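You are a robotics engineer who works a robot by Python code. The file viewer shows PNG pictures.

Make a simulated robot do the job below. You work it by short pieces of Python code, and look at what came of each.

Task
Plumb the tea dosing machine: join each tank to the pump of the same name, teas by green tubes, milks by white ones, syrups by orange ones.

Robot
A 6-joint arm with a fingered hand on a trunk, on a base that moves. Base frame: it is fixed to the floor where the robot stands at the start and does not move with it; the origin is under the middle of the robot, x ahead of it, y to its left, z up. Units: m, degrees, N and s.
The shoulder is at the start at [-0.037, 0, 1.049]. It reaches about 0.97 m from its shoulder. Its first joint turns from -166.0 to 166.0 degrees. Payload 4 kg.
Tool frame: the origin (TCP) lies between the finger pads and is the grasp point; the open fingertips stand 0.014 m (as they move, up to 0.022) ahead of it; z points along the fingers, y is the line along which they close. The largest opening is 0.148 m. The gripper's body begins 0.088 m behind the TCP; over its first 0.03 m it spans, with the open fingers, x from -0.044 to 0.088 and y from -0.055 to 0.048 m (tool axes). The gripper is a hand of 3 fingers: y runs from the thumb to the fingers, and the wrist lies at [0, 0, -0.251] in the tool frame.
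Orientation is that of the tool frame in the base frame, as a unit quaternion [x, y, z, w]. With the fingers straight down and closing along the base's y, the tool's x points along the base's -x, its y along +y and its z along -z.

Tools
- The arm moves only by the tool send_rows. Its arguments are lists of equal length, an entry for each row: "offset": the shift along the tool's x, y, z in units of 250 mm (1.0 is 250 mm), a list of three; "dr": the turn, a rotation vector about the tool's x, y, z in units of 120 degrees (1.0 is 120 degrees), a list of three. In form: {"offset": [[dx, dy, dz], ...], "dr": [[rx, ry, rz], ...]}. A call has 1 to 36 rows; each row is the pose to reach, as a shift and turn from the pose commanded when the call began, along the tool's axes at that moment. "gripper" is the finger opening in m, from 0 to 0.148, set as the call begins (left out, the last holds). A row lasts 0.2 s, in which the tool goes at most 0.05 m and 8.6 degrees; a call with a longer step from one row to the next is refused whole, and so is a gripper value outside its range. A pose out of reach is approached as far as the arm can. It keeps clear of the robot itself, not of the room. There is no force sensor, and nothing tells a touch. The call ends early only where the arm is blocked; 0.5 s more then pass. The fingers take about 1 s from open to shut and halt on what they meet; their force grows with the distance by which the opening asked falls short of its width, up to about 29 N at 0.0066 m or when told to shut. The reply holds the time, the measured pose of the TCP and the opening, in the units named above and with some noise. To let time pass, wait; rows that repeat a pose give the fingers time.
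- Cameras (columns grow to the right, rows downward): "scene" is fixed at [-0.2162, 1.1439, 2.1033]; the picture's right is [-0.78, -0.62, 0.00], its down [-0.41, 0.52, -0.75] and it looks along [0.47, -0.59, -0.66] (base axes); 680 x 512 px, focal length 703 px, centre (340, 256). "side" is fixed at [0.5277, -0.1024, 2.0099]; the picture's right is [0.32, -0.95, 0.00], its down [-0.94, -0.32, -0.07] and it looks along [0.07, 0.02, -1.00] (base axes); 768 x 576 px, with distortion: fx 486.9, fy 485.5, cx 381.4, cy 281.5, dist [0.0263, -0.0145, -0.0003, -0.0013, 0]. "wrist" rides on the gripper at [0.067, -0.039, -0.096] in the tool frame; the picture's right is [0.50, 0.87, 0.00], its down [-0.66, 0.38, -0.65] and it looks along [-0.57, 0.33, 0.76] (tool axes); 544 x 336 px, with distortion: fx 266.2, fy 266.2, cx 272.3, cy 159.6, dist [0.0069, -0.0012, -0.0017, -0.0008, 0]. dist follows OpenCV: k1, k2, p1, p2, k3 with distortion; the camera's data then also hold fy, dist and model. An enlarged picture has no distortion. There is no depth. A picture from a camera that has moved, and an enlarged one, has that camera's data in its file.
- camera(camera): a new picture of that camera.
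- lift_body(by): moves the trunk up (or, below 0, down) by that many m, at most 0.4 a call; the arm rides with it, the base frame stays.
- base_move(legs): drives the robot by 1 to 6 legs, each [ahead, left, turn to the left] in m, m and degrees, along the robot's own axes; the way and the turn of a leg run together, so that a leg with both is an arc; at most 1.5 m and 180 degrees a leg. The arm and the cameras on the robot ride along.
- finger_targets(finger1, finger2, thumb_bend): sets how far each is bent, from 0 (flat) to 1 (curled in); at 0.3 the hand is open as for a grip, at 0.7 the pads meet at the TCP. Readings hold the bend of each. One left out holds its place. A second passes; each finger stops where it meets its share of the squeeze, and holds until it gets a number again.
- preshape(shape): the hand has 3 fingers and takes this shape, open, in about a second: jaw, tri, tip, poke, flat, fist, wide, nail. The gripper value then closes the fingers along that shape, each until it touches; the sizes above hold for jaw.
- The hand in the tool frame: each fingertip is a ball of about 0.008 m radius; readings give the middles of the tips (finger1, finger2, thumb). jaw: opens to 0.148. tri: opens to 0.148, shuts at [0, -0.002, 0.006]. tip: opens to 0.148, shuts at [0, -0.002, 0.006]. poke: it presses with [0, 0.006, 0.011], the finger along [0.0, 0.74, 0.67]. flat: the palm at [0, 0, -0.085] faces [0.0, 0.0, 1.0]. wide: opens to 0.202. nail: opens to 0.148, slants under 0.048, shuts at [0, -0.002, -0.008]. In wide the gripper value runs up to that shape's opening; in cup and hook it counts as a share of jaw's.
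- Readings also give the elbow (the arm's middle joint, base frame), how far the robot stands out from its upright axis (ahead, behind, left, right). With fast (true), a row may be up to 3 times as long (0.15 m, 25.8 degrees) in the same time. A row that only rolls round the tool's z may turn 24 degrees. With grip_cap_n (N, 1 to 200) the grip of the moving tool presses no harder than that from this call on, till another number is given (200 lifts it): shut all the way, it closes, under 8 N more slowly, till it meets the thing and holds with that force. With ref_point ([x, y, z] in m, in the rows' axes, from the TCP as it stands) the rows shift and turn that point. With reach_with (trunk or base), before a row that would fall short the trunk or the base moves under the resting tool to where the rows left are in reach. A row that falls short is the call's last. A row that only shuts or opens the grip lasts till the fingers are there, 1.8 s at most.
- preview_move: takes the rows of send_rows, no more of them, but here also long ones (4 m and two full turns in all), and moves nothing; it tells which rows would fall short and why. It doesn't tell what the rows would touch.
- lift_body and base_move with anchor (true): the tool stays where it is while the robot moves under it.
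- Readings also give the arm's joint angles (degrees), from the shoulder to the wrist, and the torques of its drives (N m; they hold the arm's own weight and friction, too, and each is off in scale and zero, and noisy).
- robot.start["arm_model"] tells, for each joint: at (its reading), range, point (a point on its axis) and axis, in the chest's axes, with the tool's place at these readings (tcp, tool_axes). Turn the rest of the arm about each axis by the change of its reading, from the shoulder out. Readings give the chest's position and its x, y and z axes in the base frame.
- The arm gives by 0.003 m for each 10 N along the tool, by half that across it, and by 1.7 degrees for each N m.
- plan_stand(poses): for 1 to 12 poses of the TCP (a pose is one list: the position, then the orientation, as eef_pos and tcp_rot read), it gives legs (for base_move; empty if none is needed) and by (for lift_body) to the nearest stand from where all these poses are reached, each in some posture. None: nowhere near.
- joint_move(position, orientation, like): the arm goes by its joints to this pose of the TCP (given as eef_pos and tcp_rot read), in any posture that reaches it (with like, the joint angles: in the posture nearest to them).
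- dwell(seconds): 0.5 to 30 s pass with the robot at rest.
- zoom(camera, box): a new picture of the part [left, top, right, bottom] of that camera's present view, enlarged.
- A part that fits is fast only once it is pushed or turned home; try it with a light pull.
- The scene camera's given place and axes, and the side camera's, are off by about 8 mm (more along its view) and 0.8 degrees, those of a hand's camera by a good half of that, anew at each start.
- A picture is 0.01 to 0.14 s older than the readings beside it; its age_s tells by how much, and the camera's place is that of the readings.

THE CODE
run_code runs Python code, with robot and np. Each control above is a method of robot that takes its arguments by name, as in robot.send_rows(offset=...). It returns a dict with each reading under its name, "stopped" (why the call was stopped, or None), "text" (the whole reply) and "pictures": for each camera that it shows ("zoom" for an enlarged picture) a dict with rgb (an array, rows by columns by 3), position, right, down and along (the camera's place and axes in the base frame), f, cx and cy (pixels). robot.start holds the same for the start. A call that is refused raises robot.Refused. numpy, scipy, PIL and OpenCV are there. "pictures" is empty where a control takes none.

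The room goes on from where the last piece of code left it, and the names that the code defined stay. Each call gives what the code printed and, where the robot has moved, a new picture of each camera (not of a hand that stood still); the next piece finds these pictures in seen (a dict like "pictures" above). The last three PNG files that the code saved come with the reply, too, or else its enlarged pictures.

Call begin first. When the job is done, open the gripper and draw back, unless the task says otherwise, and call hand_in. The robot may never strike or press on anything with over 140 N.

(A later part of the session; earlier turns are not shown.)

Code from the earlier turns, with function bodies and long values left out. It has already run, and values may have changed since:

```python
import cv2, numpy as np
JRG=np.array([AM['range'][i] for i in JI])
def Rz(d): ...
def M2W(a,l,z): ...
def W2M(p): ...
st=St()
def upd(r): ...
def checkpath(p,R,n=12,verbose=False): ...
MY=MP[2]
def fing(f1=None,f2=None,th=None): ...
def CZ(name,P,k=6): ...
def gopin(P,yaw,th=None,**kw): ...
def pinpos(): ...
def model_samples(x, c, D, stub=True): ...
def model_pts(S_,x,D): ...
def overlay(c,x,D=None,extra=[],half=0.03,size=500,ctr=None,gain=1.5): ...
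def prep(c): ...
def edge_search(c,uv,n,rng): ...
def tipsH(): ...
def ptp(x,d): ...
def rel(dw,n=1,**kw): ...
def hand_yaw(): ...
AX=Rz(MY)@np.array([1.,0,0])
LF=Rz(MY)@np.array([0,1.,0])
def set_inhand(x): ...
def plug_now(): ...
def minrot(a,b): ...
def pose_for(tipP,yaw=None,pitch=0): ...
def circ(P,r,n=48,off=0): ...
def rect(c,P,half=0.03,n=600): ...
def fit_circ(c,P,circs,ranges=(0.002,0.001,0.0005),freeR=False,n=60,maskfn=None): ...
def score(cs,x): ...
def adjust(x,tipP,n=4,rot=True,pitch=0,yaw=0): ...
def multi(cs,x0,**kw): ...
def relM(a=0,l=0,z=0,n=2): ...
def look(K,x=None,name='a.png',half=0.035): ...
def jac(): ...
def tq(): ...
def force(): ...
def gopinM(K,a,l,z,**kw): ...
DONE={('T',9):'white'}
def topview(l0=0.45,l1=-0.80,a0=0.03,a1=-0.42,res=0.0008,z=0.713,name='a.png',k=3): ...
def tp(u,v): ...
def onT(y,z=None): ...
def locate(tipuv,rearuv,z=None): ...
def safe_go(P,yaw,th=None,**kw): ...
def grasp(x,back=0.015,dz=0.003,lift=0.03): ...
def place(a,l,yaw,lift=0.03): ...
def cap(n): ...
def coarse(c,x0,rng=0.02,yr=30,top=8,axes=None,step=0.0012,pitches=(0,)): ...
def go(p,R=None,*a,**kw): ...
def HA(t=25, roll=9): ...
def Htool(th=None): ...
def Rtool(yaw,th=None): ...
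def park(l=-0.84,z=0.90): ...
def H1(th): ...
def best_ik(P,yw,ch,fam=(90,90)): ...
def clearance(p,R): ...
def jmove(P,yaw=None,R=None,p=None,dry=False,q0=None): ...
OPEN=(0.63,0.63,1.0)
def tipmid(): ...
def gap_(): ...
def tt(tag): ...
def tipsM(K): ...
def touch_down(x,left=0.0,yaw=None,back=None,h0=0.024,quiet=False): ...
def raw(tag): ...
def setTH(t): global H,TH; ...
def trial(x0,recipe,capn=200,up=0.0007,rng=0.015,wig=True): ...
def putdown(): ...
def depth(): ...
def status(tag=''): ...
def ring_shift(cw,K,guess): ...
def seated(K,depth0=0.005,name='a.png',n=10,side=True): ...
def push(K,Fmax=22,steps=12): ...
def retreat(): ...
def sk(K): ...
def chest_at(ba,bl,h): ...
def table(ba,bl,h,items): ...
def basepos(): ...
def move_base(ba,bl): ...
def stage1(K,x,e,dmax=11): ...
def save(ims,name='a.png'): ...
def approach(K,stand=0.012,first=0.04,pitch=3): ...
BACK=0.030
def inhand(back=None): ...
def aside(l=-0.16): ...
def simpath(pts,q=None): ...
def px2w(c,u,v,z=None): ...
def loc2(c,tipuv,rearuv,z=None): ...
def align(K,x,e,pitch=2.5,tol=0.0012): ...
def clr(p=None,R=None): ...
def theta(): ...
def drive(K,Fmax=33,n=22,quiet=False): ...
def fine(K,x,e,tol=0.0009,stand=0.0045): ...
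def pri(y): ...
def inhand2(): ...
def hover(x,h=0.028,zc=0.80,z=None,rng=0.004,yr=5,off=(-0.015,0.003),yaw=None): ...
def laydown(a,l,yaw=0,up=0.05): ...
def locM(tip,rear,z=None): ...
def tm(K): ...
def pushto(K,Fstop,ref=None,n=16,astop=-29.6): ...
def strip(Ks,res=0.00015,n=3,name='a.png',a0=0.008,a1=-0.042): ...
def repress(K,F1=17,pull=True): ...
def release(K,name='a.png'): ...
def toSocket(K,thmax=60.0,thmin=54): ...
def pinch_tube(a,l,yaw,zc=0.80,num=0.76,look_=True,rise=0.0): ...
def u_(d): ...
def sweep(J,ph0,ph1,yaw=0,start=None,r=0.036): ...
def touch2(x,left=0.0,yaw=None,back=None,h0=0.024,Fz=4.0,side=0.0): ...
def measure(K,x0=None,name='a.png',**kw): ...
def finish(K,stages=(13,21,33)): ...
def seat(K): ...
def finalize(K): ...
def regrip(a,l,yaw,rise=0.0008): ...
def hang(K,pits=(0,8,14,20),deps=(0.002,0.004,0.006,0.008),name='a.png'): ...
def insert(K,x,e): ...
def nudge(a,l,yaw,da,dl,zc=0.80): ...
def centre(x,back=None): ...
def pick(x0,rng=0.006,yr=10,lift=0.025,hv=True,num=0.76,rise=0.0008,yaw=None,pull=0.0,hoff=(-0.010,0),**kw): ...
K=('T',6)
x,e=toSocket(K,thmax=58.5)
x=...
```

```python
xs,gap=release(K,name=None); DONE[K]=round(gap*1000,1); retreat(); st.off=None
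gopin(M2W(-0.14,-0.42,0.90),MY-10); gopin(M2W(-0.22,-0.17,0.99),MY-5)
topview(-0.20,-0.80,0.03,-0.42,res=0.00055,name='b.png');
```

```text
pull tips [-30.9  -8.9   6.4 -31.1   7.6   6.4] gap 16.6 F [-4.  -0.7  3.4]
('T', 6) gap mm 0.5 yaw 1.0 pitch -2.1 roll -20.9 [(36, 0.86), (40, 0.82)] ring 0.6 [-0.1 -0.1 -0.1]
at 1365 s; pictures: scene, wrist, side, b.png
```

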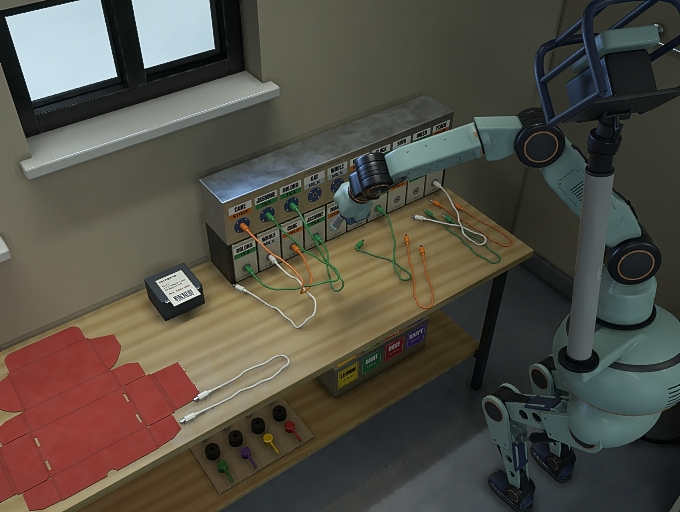

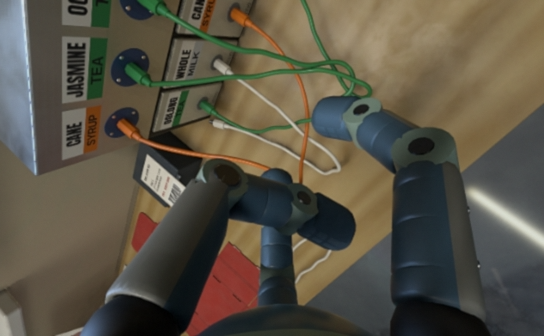

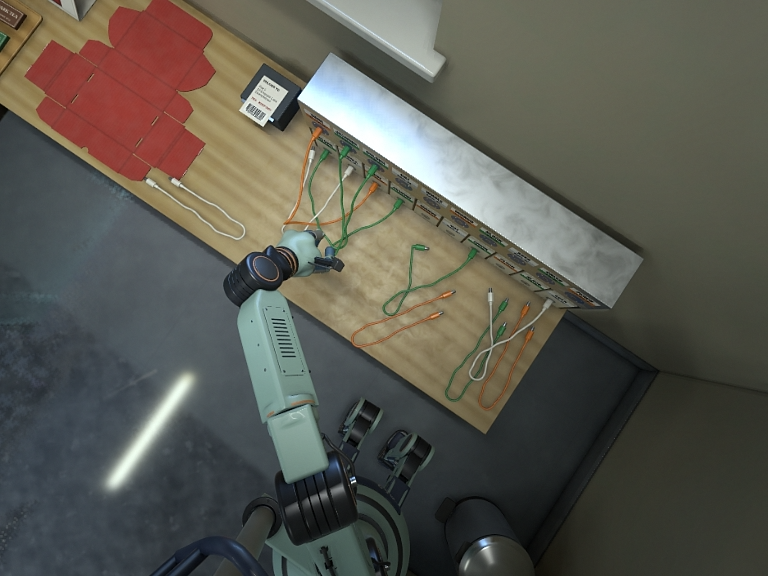

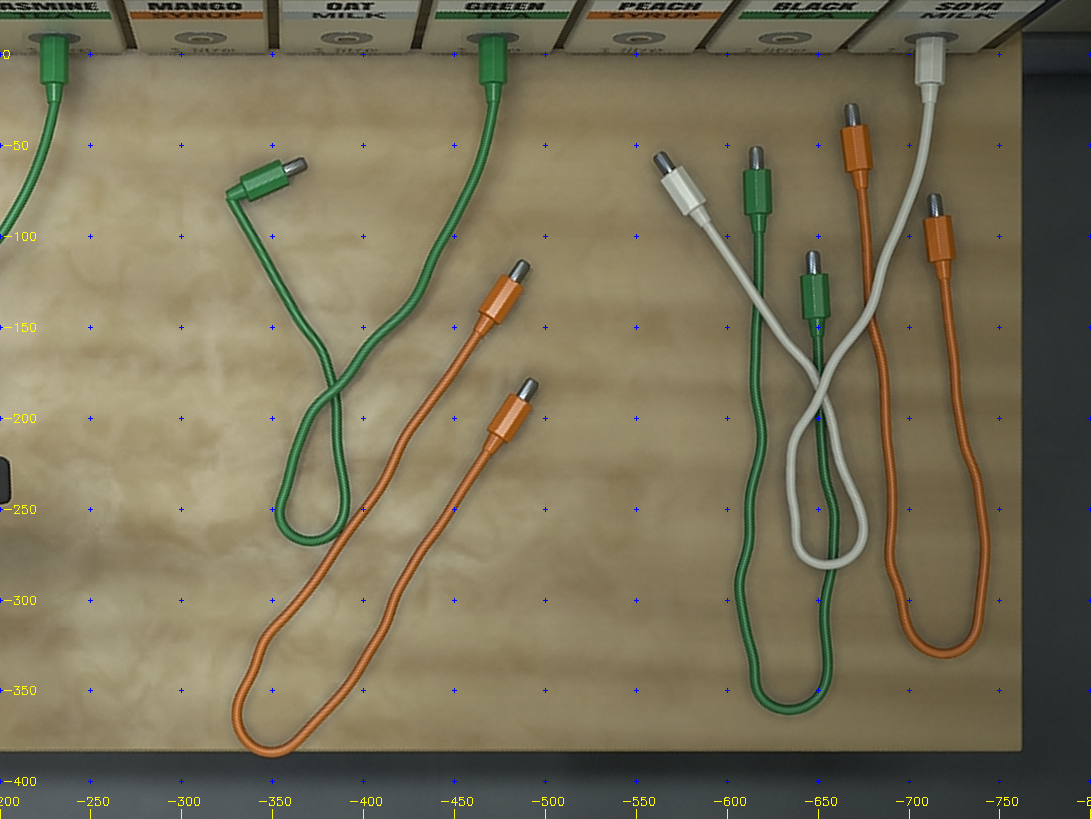

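```python
x=locate((657,155),(704,221))
gopin(M2W(-0.22,-0.44,0.99),MY-10)
move_base(-0.69,-0.36)
jmove(M2W(-0.20,-0.58,0.90),MY+25); print(st.q,W2M(pinpos()))
x=pick(x,lift=0.03)
```

```text
side [-0.0649 -0.5688  0.7129] [34.5 -2.2 35.6] [(83, 0.75, 0.62)]
base (array([-0.6895, -0.3618]), np.float64(0.23602673697645038)) hand [-0.2188 -0.1896  0.9891]
jmove [ 36.  21. 105.  57.  42.  78.] clear 0.081 zmin 0.9
[ 35.5  20.9 104.8  56.7  42.1  78.4] [-0.2    -0.5809  0.8998]
wrist [-0.0644 -0.5688  0.7129] [34.9 -3.4 35.8] [(65, 0.98, 0.69)] d [ 0.4 -0.2  0.1] q [30.4 49.7 78.1 57.3 42.8 72.3]
  down 0 [-0.1  0.6  6. ] [  1.9 -12.5   1.3   0.2  12.8   0. ] [-0.1 -0.6 -5.8] from [ -0.  -13.1   0.8   0.2  12.8   0. ]
BLOCKED
at 1383 s; pictures: scene, wrist, side, a.png
```

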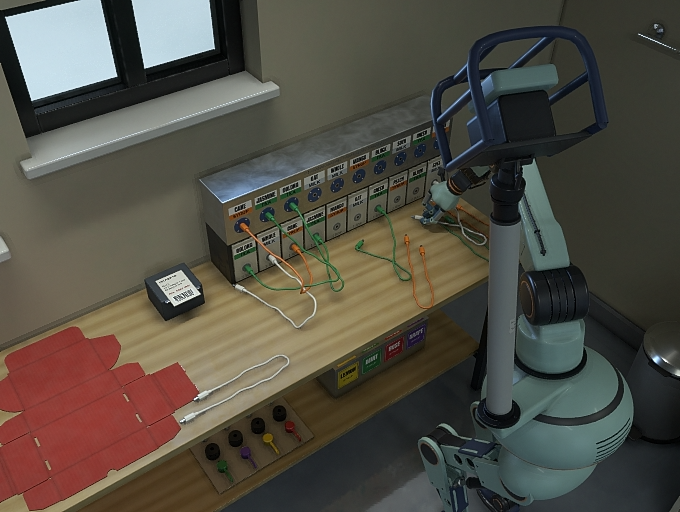

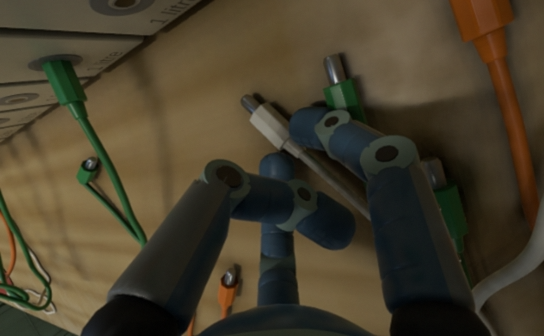

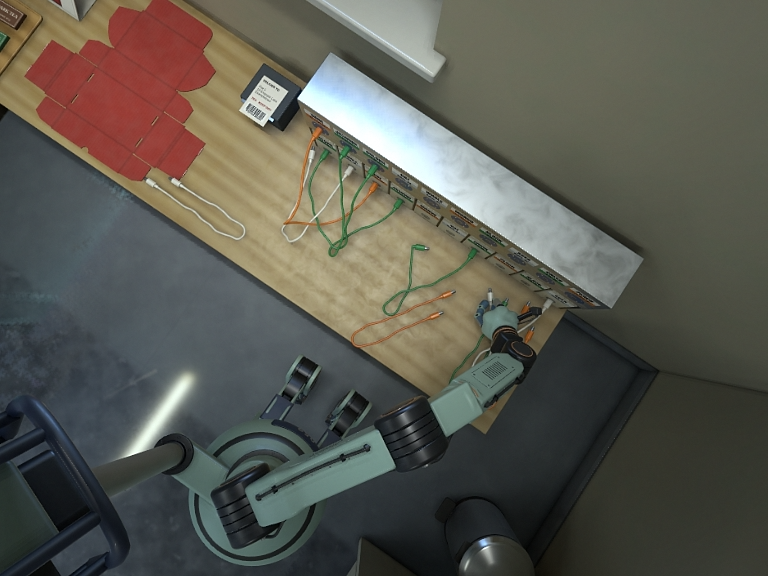

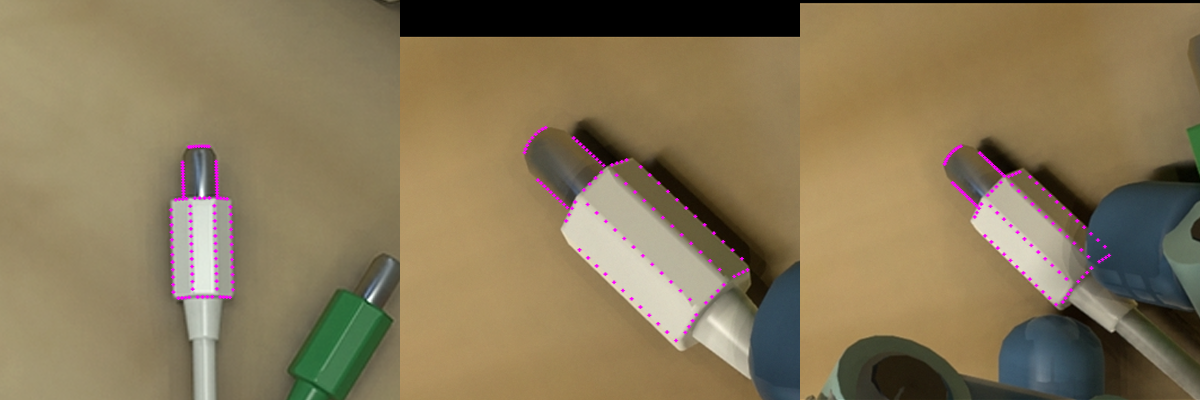

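```python
relM(0,0,1.5); relM(-2,7,-2,n=2); relM(-3,12,-2.5,n=3); relM(1,-3,0); relM(-3,0,22,n=3); fing(*OPEN)
x0=x.copy(); x0[:3]+=0.012*LF
x=hover(x0,rng=0.012,yr=25,off=(-0.010,0)); save(st.ims)
if st.ok: x=pick(x,lift=0.03,rng=0.003,yr=5)
```

```text
wrist [-0.068  -0.5507  0.713 ] [39.1 -2.  36.9] [(65, 0.83, 0.68)] d [ 0.5  5.7 -4. ] q [29.1 48.9 79.3 57.1 41.7 72.7]
wrist [-0.0683 -0.5518  0.713 ] [38.3 -3.2 41.1] [(67, 0.76, 0.68)] d [-0.9 -0.6  0.4] q [29.3 49.6 78.2 56.7 43.9 69.7]
  down 7 [-2.1 -0.6 -1.5] [  1.5 -13.8   0.1   1.2  13.2   1. ] [ 0.1 -0.  -4.1] from [ -0.2 -13.3   0.2   0.5  12.7   0.2]
  centre [2.9 1.9 0.5] yaw -0.2 [(67, 0.78, 0.69)]
  centre [2.1 0.2 0.7] yaw 0.1 [(66, 0.98, 0.75)]
shut [ 5.1 -9.5  6.3  2.3  3.9  7.7] gap 13.8 [0.7, 0.72, 1.0]
lifted [ 5.1 -9.5  6.3  2.3  3.9  7.7] gap 13.8 [0.7, 0.72, 1.0]
in hand: yaw 8.0 pitch 3.9 roll 0.2 tips in plug [-31.7   3.7  -4.9] gap 13.8 [(62, 0.97, 0.74)]
at 1409 s; pictures: scene, wrist, side, a.png
```

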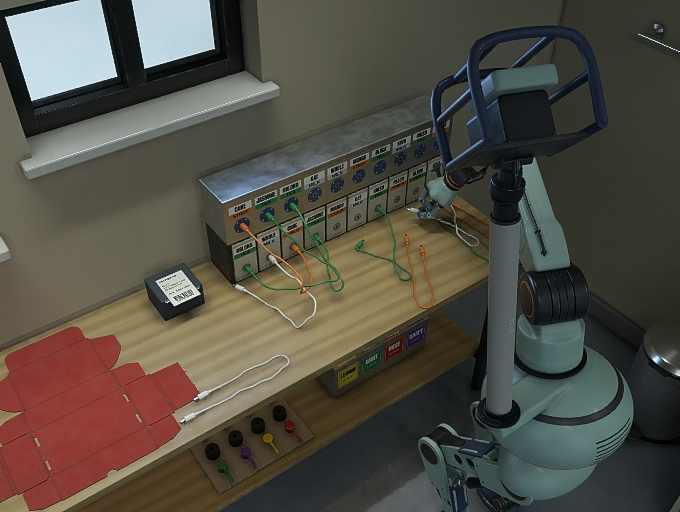

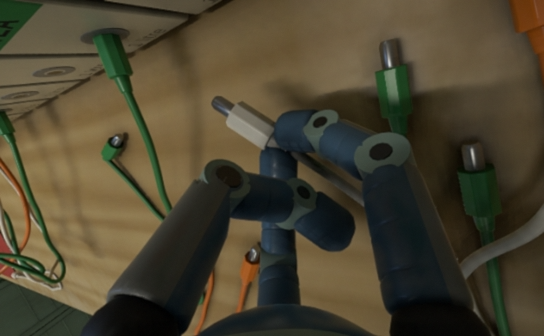

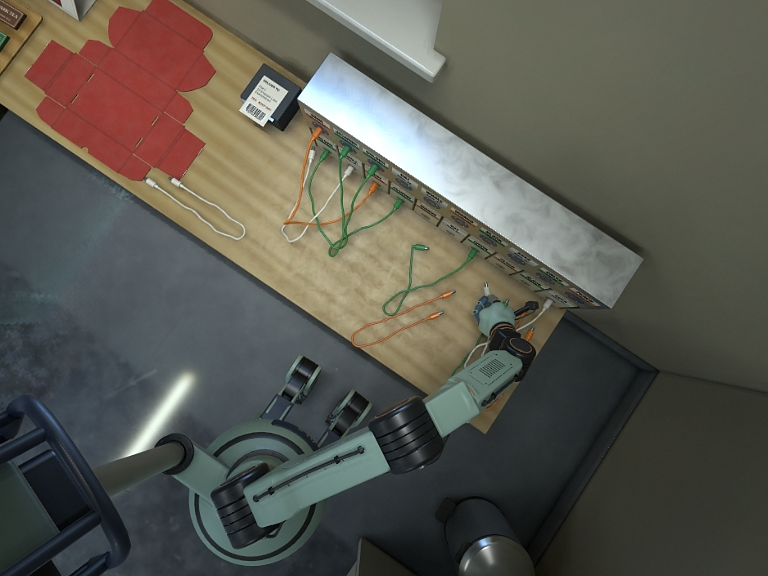

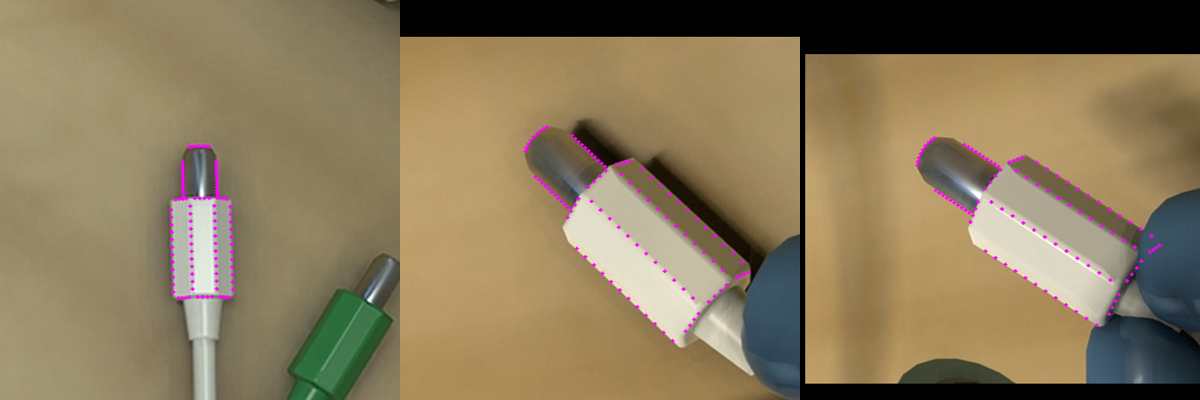

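```python
gopin(M2W(-0.11,-0.60,0.85),MY+25,step=0.012); gopin(M2W(-0.12,-0.68,0.90),MY+12,step=0.012); gopin(M2W(-0.11,-0.745,0.86),MY+5,step=0.012); upd(robot.dwell(seconds=0.8)); tt('')
c1=CZ('side',M2W(-0.18,-0.68,0.74),3.5); c2=CZ('wrist',M2W(-0.2,-0.70,0.72),1.0) if False else None
save([c1['rgb'],CZ('scene',M2W(-0.18,-0.68,0.74),6)['rgb']])
```

```text
[ 5.1 -9.5  6.3  2.3  3.9  7.7] gap 13.8 [0.7, 0.72, 1.0]
at 1417 s; pictures: scene, wrist, side, a.png
```

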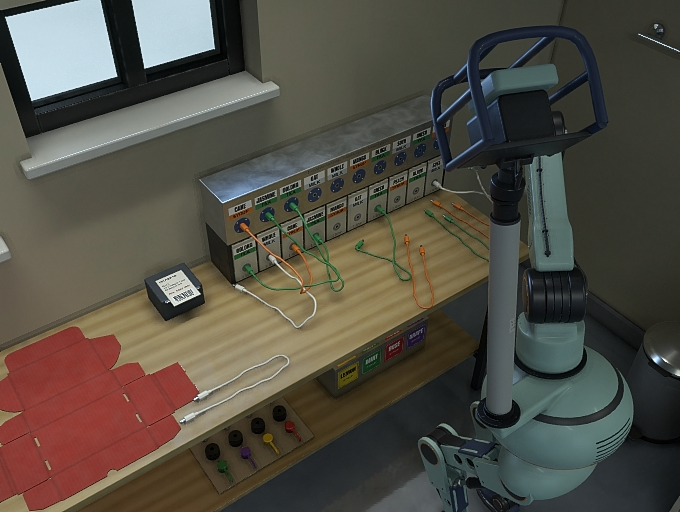

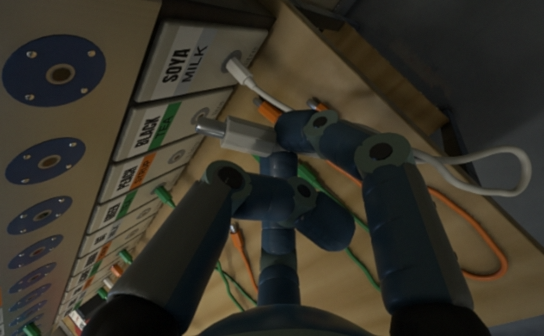

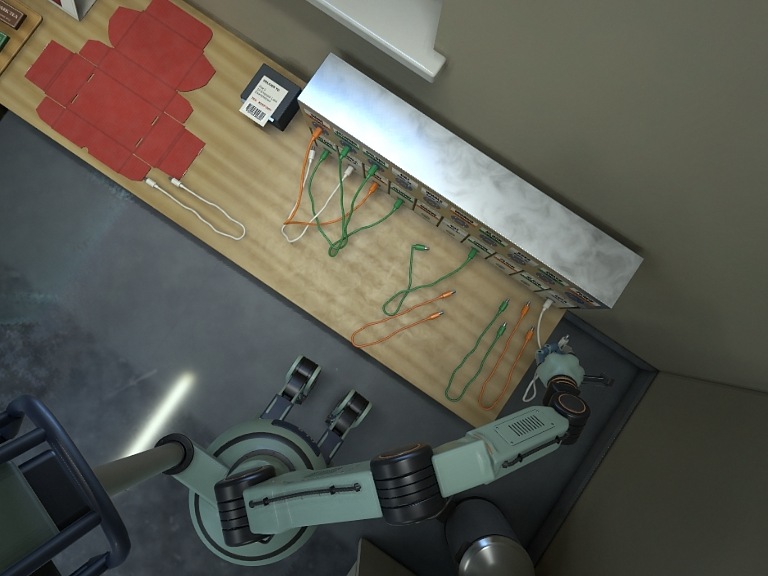

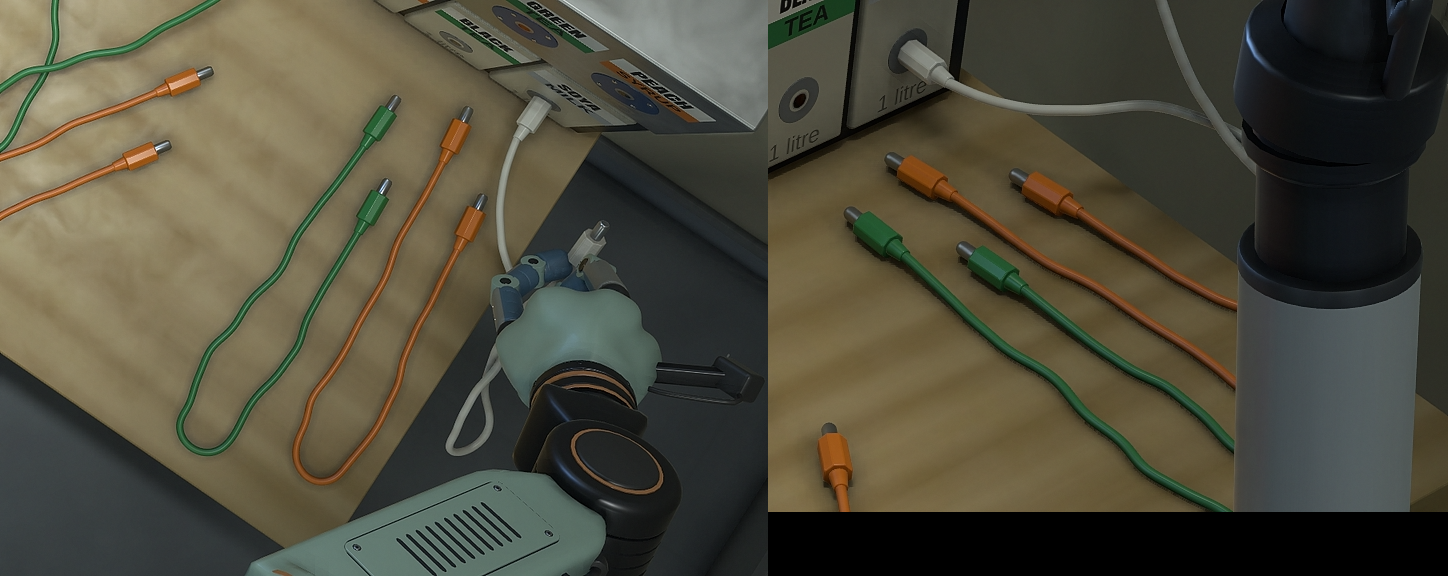

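```python
gopin(M2W(-0.09,-0.712,0.83),MY+5,step=0.012); gopin(M2W(-0.08,-0.715,0.785),MY+3,step=0.01); upd(robot.dwell(seconds=0.5))
c0=CZ('side',M2W(-0.18,-0.70,0.72),3.5)
gopin(M2W(-0.075,-0.738,0.765),MY+0,step=0.008); gopin(M2W(-0.075,-0.742,0.735),MY+0,step=0.008); upd(robot.dwell(seconds=0.8)); tt(''); print(st.q)
c1=CZ('side',M2W(-0.18,-0.70,0.72),3.5); save([c0['rgb'],c1['rgb']])
```

```text
[ 5.1 -9.5  6.3  2.3  3.9  7.7] gap 13.8 [0.7, 0.73, 1.0]
[ 35.8  57.2  64.3  51.1  31.3 105.8]
at 1423 s; pictures: scene, wrist, side, a.png
```

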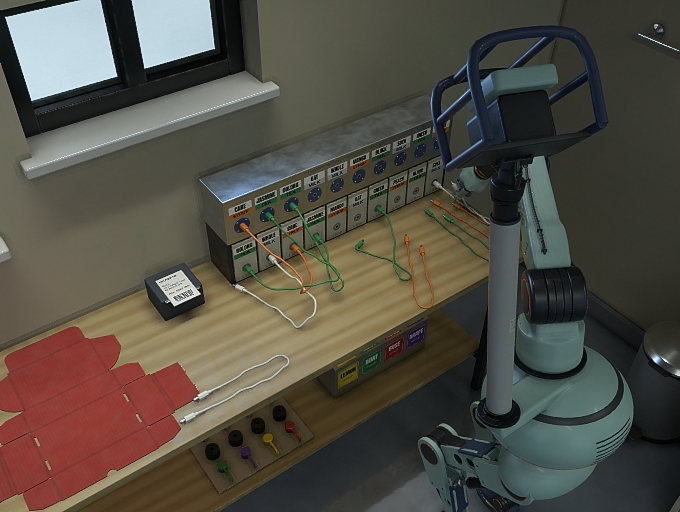

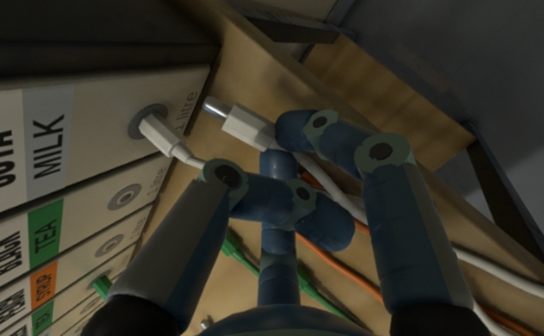

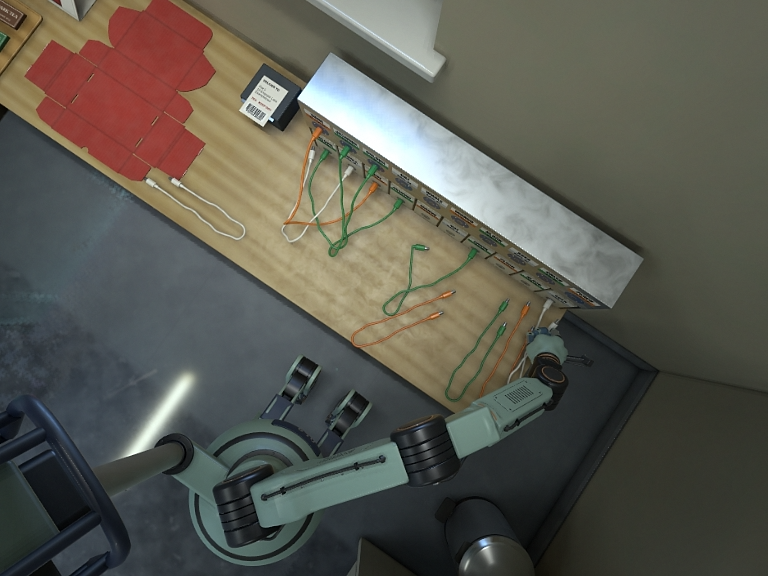

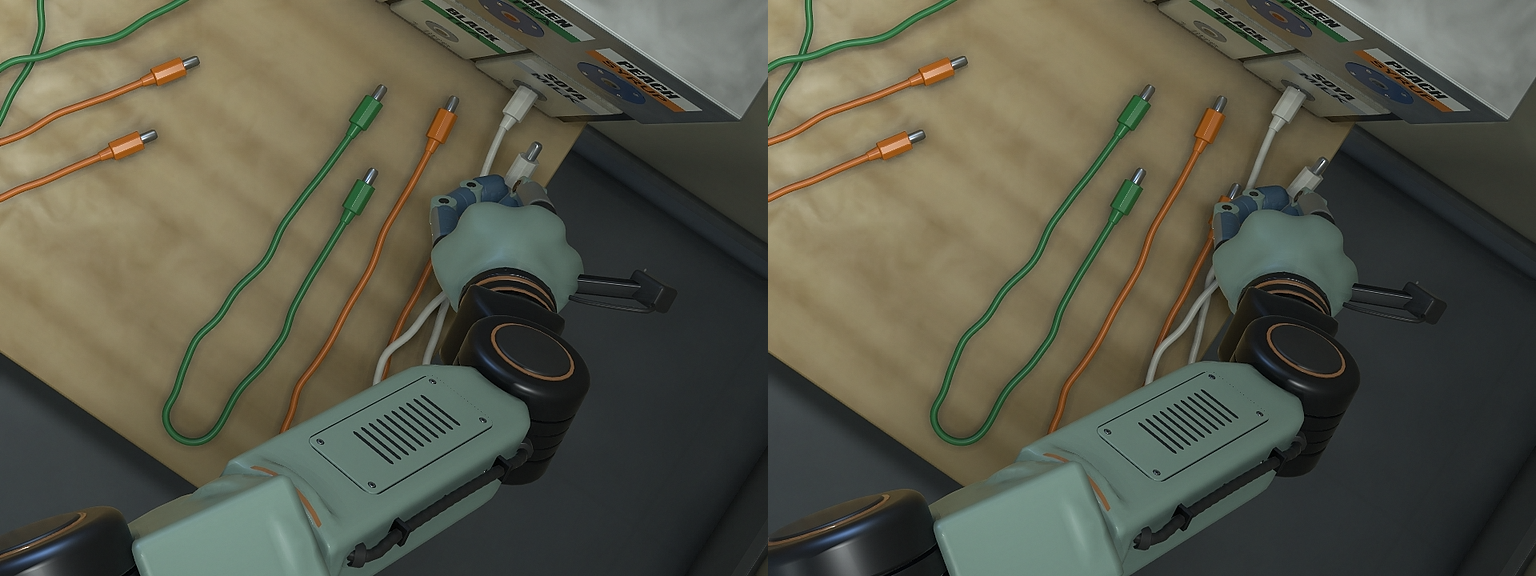

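```python
gopin(M2W(-0.066,-0.741,0.727),MY+0,step=0.008); st.t0=tq()
for i in range(7):
    relM(0,0,-2,n=1)
    if force()[2]<-2.5: break
print(i,force(),W2M(pinpos()))
fing(0.68,0.68,1.0); fing(0.65,0.65,1.0); rel([0,0,0.05],5)
gopin(M2W(-0.13,-0.72,0.90),MY+5); gopin(M2W(-0.22,-0.55,0.95),MY+20)
jmove(M2W(-0.22,-0.17,0.99),MY-5)
topview(-0.25,-0.80,0.03,-0.42,res=0.00055);
```

```text
6 [-2.1 -0.7 -2.8] [-0.0652 -0.7408  0.713 ]
jmove [-31.   4. 113. 134. -34.  69.] clear 0.098 zmin 0.95
at 1439 s; pictures: scene, wrist, side, a.png
```

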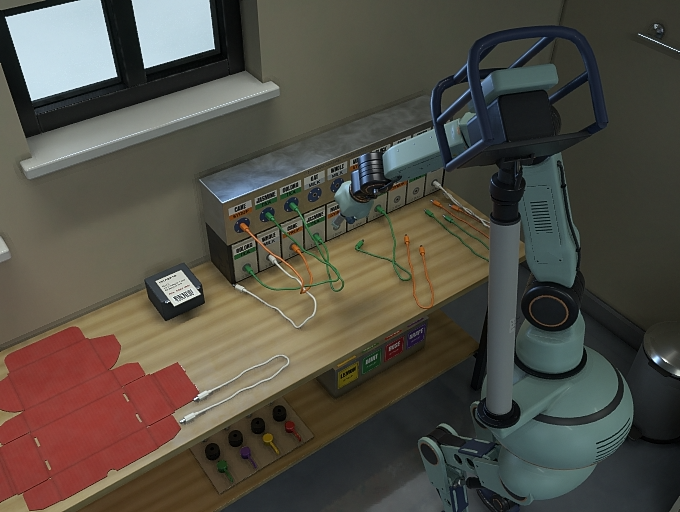

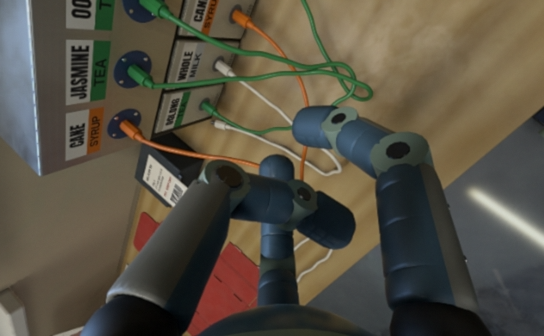

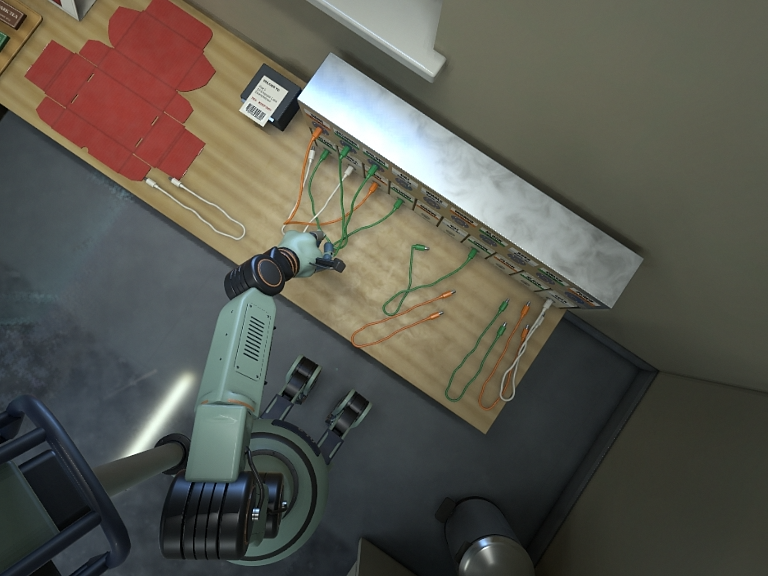

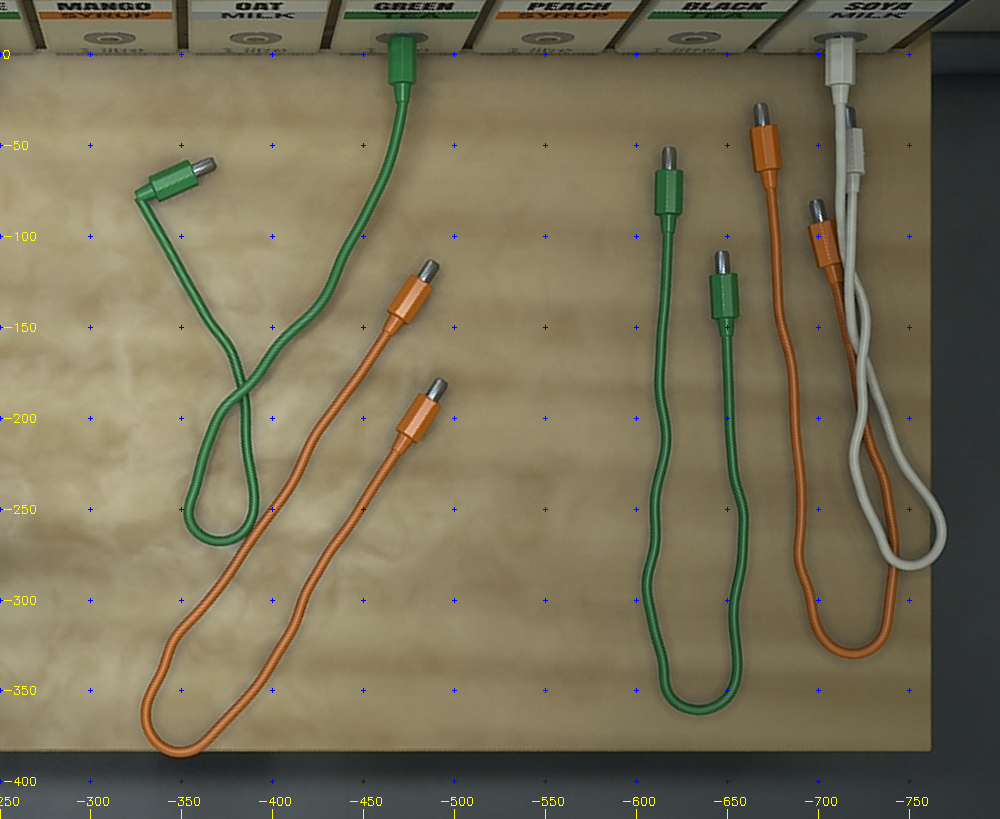

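```python
x=locate((668,147),(668,229))
move_base(-0.69,-0.32)
jmove(M2W(-0.16,-0.60,0.88),MY+5)
x=pick(x,lift=0.03)
```

```text
side [-0.0642 -0.6175  0.713 ] [-0.6 -1.   0.6] [(69, 0.94, 0.78)]
base (array([-0.688, -0.32 ]), np.float64(-0.2639732630235496)) hand [-0.22   -0.1268  0.9906]
jmove [35. 27. 98. 57. 31. 96.] clear 0.059 zmin 0.88
wrist [-0.062  -0.616   0.7135] [-1.  -0.5  3.8] [(71, 0.96, 0.74)] d [2.2 1.5 0.5] q [30.9 46.3 86.3 69.9 22.1 88.9]
  down 5 [-1.1 -1.4  0.2] [  2.3 -15.7   1.    0.7  12.8   1.9] [-1.3  0.8 -4.2] from [  1.4 -13.    0.6   0.8  13.1   0.9]
  centre [ 2.4  5.6 -1.3] yaw -12.1 [(81, 0.62, 0.53)]
shut [ 3.6 -8.   7.   5.6  6.9  7.3] gap 15.0 [0.71, 0.72, 1.0]
lifted [ 3.6 -8.   7.   5.6  6.9  7.3] gap 15.0 [0.71, 0.72, 1.0]
in hand: yaw -4.6 pitch -8.1 roll -5.4 tips in plug [-37.2   2.    1.5] gap 15.0 [(63, 1.0, 0.79)]
at 1462 s; pictures: scene, wrist, side, a.png
```

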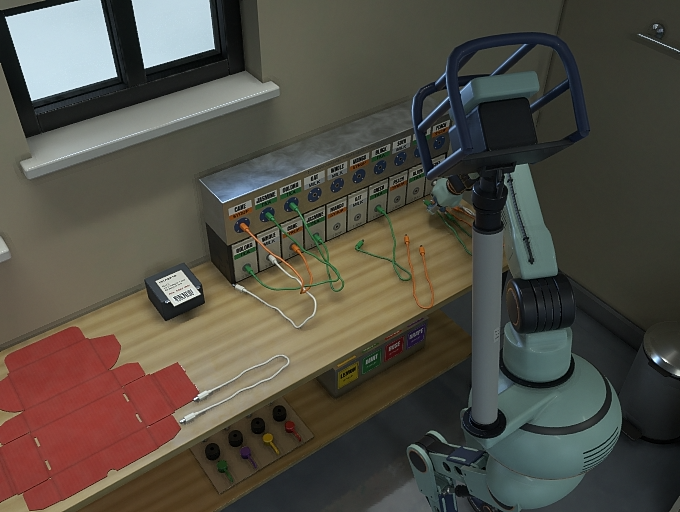

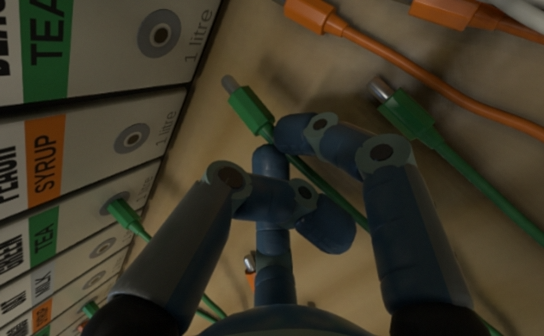

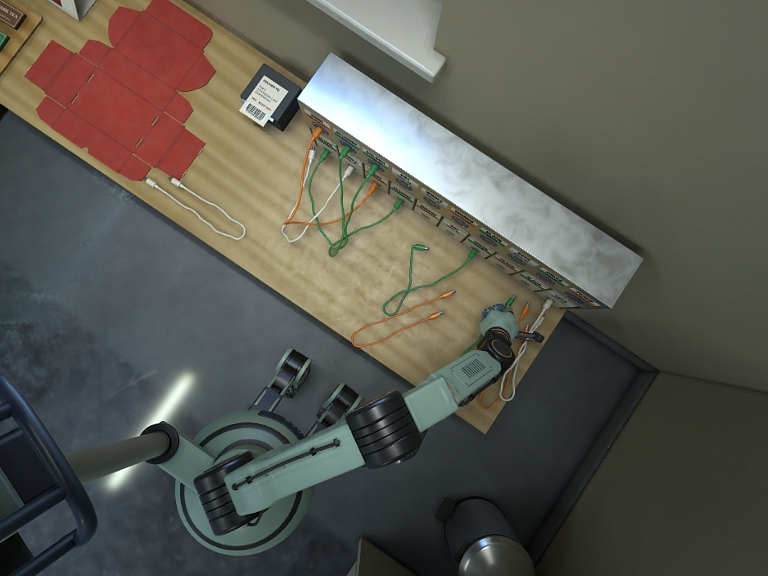

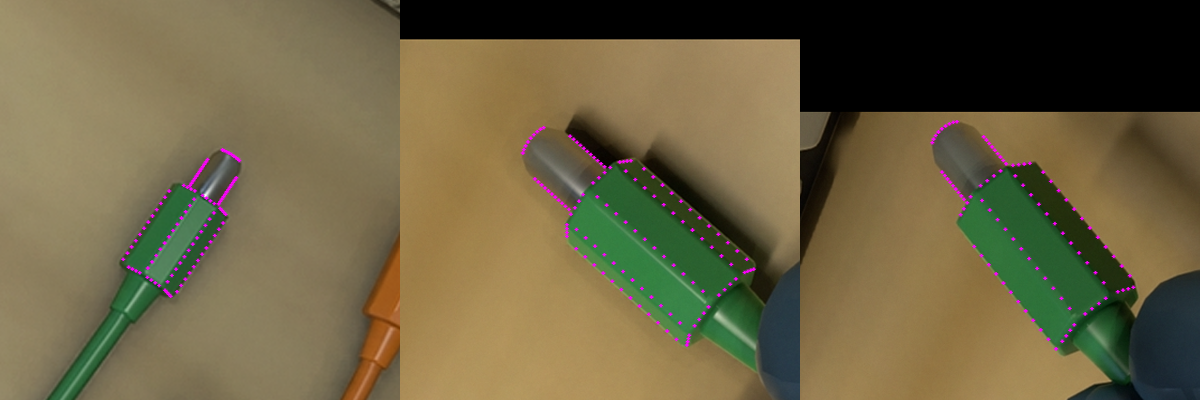

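```python
x=regrip(-0.098,-0.597,3)
```

```text
wrist [-0.0582 -0.5988  0.7134] [-2.4 -0.8 -0.3] [(71, 0.94, 0.76)] d [-1.4  3.   0.4] q [28.8 46.  86.9 70.8 19.9 89.4]
wrist [-0.0584 -0.5986  0.7132] [-2.2 -1.   3.9] [(71, 0.93, 0.71)] d [-0.2  0.2 -0.2] q [28.3 45.2 88.2 70.8 18.9 91. ]
  down 4 [-0.9 -1.2  0.8] [  0.9 -13.1   1.    1.6  12.7   1. ] [ 1.8 -0.4 -4.8] from [  0.5 -14.6  -0.    0.   13.1   0.1]
  centre [ 1.9  0.8 -0.5] yaw -0.2 [(70, 0.89, 0.73)]
  centre [ 0.8  0.1 -0.5] yaw 0.0 [(70, 0.93, 0.74)]
shut [ 4.5 -9.9  5.4  3.2  8.4  6.7] gap 18.4 [0.7, 0.71, 1.0]
lifted [ 4.5 -9.9  5.4  3.2  8.4  6.7] gap 18.4 [0.7, 0.71, 1.0]
in hand: yaw 2.5 pitch -0.4 roll 3.1 tips in plug [-31.4  -1.1   0.2] gap 18.4 [(63, 1.0, 0.77)]
at 1481 s; pictures: scene, wrist, side, a.png
```

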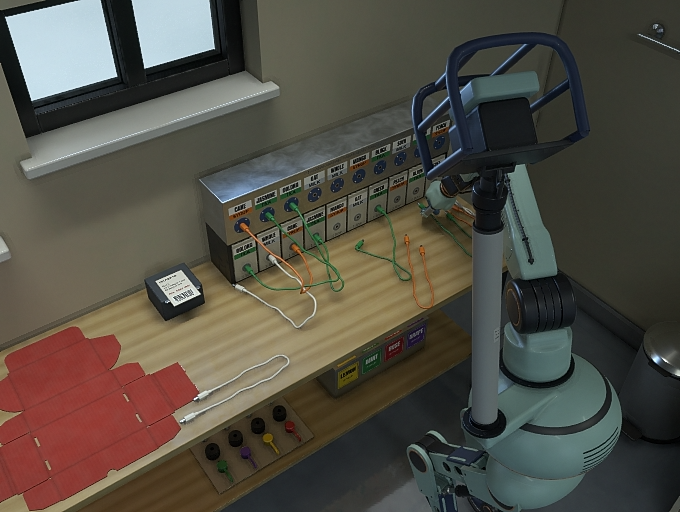

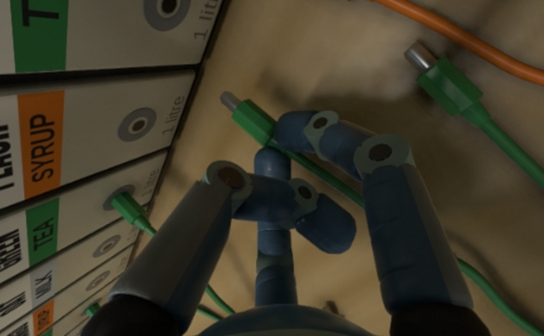

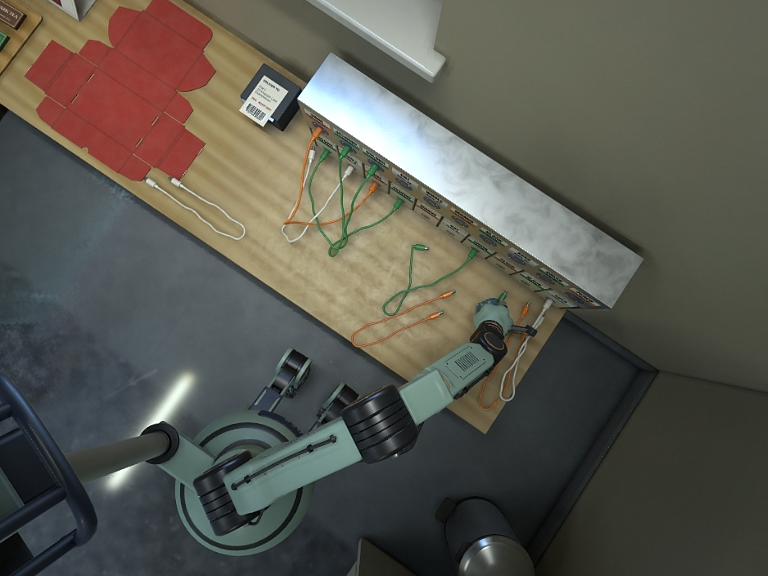

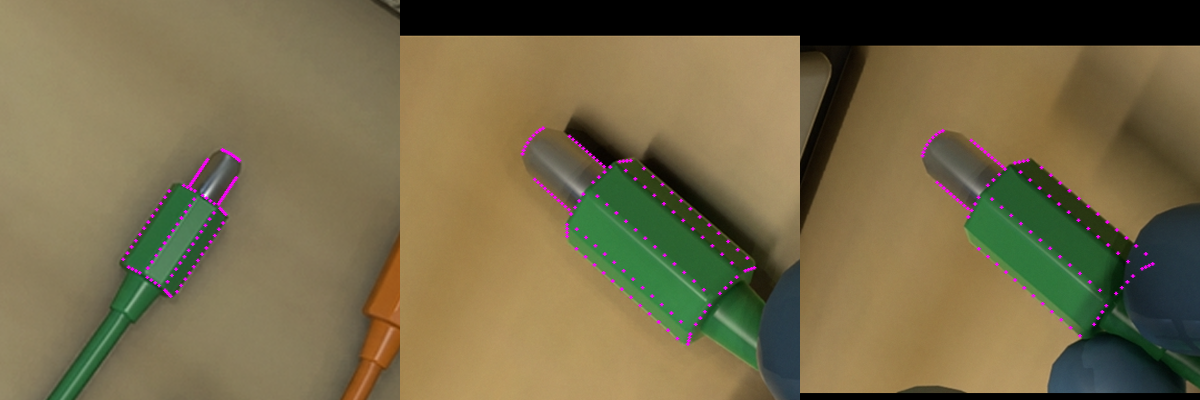

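```python
def plug_in(K,**kw):
    x,e=toSocket(K,**kw)
    if not st.ok: print('NOT ALIGNED'); return
    cp=checkpath(st.p+0.035*AX,st.R,n=4); print(cp[-1].round(0))
    if not((cp[:,:6]>JRG[:,0]+3).all() and (cp[:,:6]<JRG[:,1]-3).all() and cp[:,6].max()<1e-3): print('JOINT LIMIT'); st.ok=False; st.xe=(x,e); return
    x,g=insert(K,x,e); print(g,st.ok)
    if st.ok: seat(K); x,C=hang(K,pits=(0,),deps=(0.013,))
K=('T',8)
gopin(M2W(-0.09,-0.62,0.757),MY,step=0.012)
plug_in(K)
```

```text
at socket [ 4.5 -9.9  5.4  3.2  8.4  6.7] gap 18.4 [0.7, 0.71, 1.0]
[ 29.1  50.2  75.8  55.6  22.6 107. ]
tip-socket mm [-13.02  -2.52  -2.04] yaw -1.1 pitch 0.9 roll 4.2 [(69, 0.78, 0.69), (45, 0.44, 0.5)] hole True 0.93 wsh [-0.1  0.  -0.1] wrist only [-13.9  -3.5  -0.4] [-0.5  0.1] 0.75
tip-socket mm [-5.58 -0.88 -0.03] yaw 1.1 pitch 0.5 roll 4.1 [(65, 0.95, 0.67), (46, 0.61, 0.62)] hole True 0.99 wsh [-0.9  0.1 -0.5] wrist only [-6.1 -1.6  1. ] [ 1.3 -0.1] 0.71
[ 29.   51.1  73.1  52.3  24.5 108.6] 56.9 -0.4 True
[ 28.  56.  62.  42.  28. 121.   0.]
tips in plug [-30.6  -1.    2.4]
a-43.9 l-0.7 z1.5 g18.4 F[-0.1  0.1  0.2] | a-42.5 l-1.3 z1.9 g18.1 F[0.3 0.1 1.2] | a-40.6 l-1.6 z1.5 g17.8 F[1.9 0.  0.9] there
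hang gap 9.9 [ 2.8 -0.8  3.2] [(34, 1.0)] cone [-39.9  -2.2   0.7] tips [-39.4  -2.1   1.8] ring 0.85
hang gap 9.9 [ 2.8 -0.7  3.3] [(34, 1.0)] cone [-39.9  -2.1   0.7] tips [-39.4  -2.    1.9] ring 0.82
a-38.5 l0.5 z-0.6 g17.7 F[3.4 0.2 1. ] | a-36.1 l0.2 z-0.2 g17.7 F[5.  0.3 0.6] | a-34.3 l0.2 z0.9 g17.6 F[6.8 0.3 0.4] | a-34.3 l-0.6 z2.0 g16.9 F[ 8.3 -0.2  0.4] force
hang gap 6.4 [0.7 1.8 4.2] [(37, 1.0)] cone [-36.4  -0.7  -0.9] tips [-36.2  -1.2   1. ] ring 0.62
a-36.2 l1.2 z-1.0 g18.3 F[11.1  0.3 -0.2] | a-34.0 l-1.0 z-0.3 g18.1 F[13.6  0.1 -0.6] force
hang gap 4.4 [-0.2  2.7  4.8] [(36, 1.0)] cone [-34.3   0.1  -1.3] tips [-33.2   1.3   1.3] ring 0.7
a-29.4 l-0.0 z1.8 g18.1 F[11.8 -0.3 -0.5] there
hang gap 0.4 [ 1.7 -1.   0.4] [(32, 0.94)] cone [-30.4  -1.1   0.9] tips [-30.2  -0.9   1. ] ring 0.73
0.42669971100228493 True
seat tips [-28.9  -8.9   2.4 -29.4   9.7   2.6] gap 18.6 F [16.3  0.1 -0.5]
hang gap -0.1 [ 0.7 -0.   5. ] [(36, 1.0)] cone [-29.9  -0.4   0.4] tips [-28.2  -0.2   2.5] ring 0.82
at 1498 s; pictures: scene, wrist, side, a.png
```

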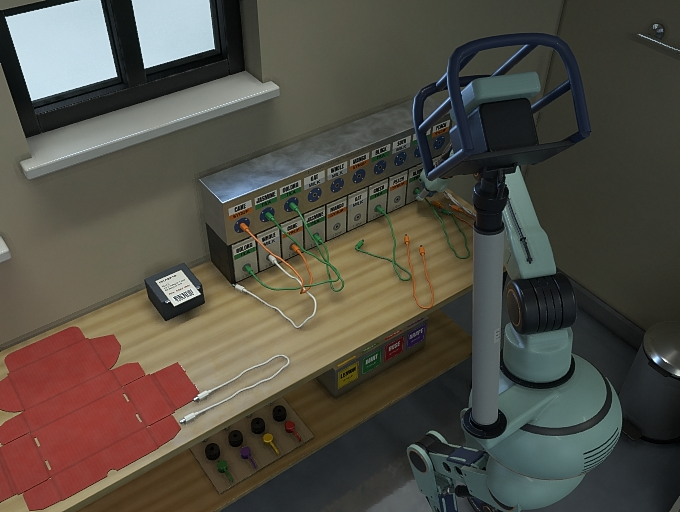

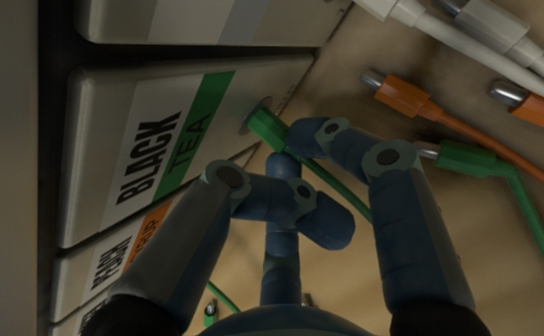

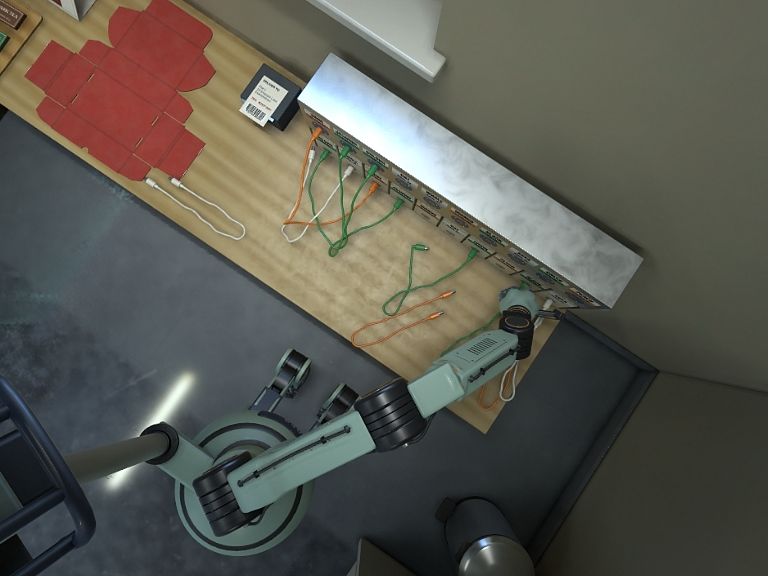

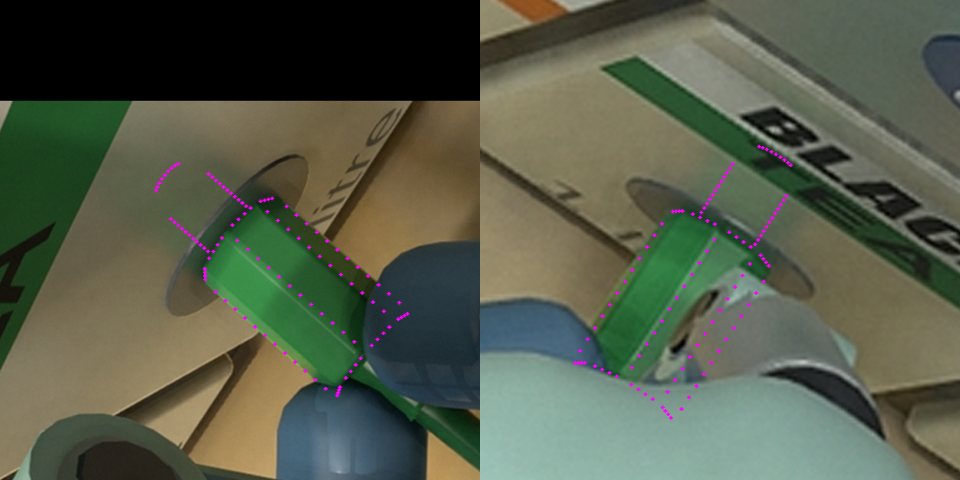

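```python
def done(K):
    xs,gap=release(K,name=None); DONE[K]=round(gap*1000,1); retreat(); st.off=None
done(K)
gopin(M2W(-0.16,-0.58,0.92),MY+12); jmove(M2W(-0.24,-0.22,0.95),MY-20)
topview(-0.25,-0.80,0.03,-0.42,res=0.00055);
```

```text
pull tips [-30.6  -9.4   6.1 -31.3   7.2   5.3] gap 16.6 F [-2.5  1.2 -0.1]
('T', 8) gap mm 0.5 yaw -0.3 pitch -0.5 roll 6.4 [(40, 0.93), (40, 0.68)] ring 0.53 [-0.5  0.3 -0.1]
jmove [-24.   3. 122. 124. -32.  88.] clear 0.082 zmin 0.92
at 1512 s; pictures: scene, wrist, side, a.png
```

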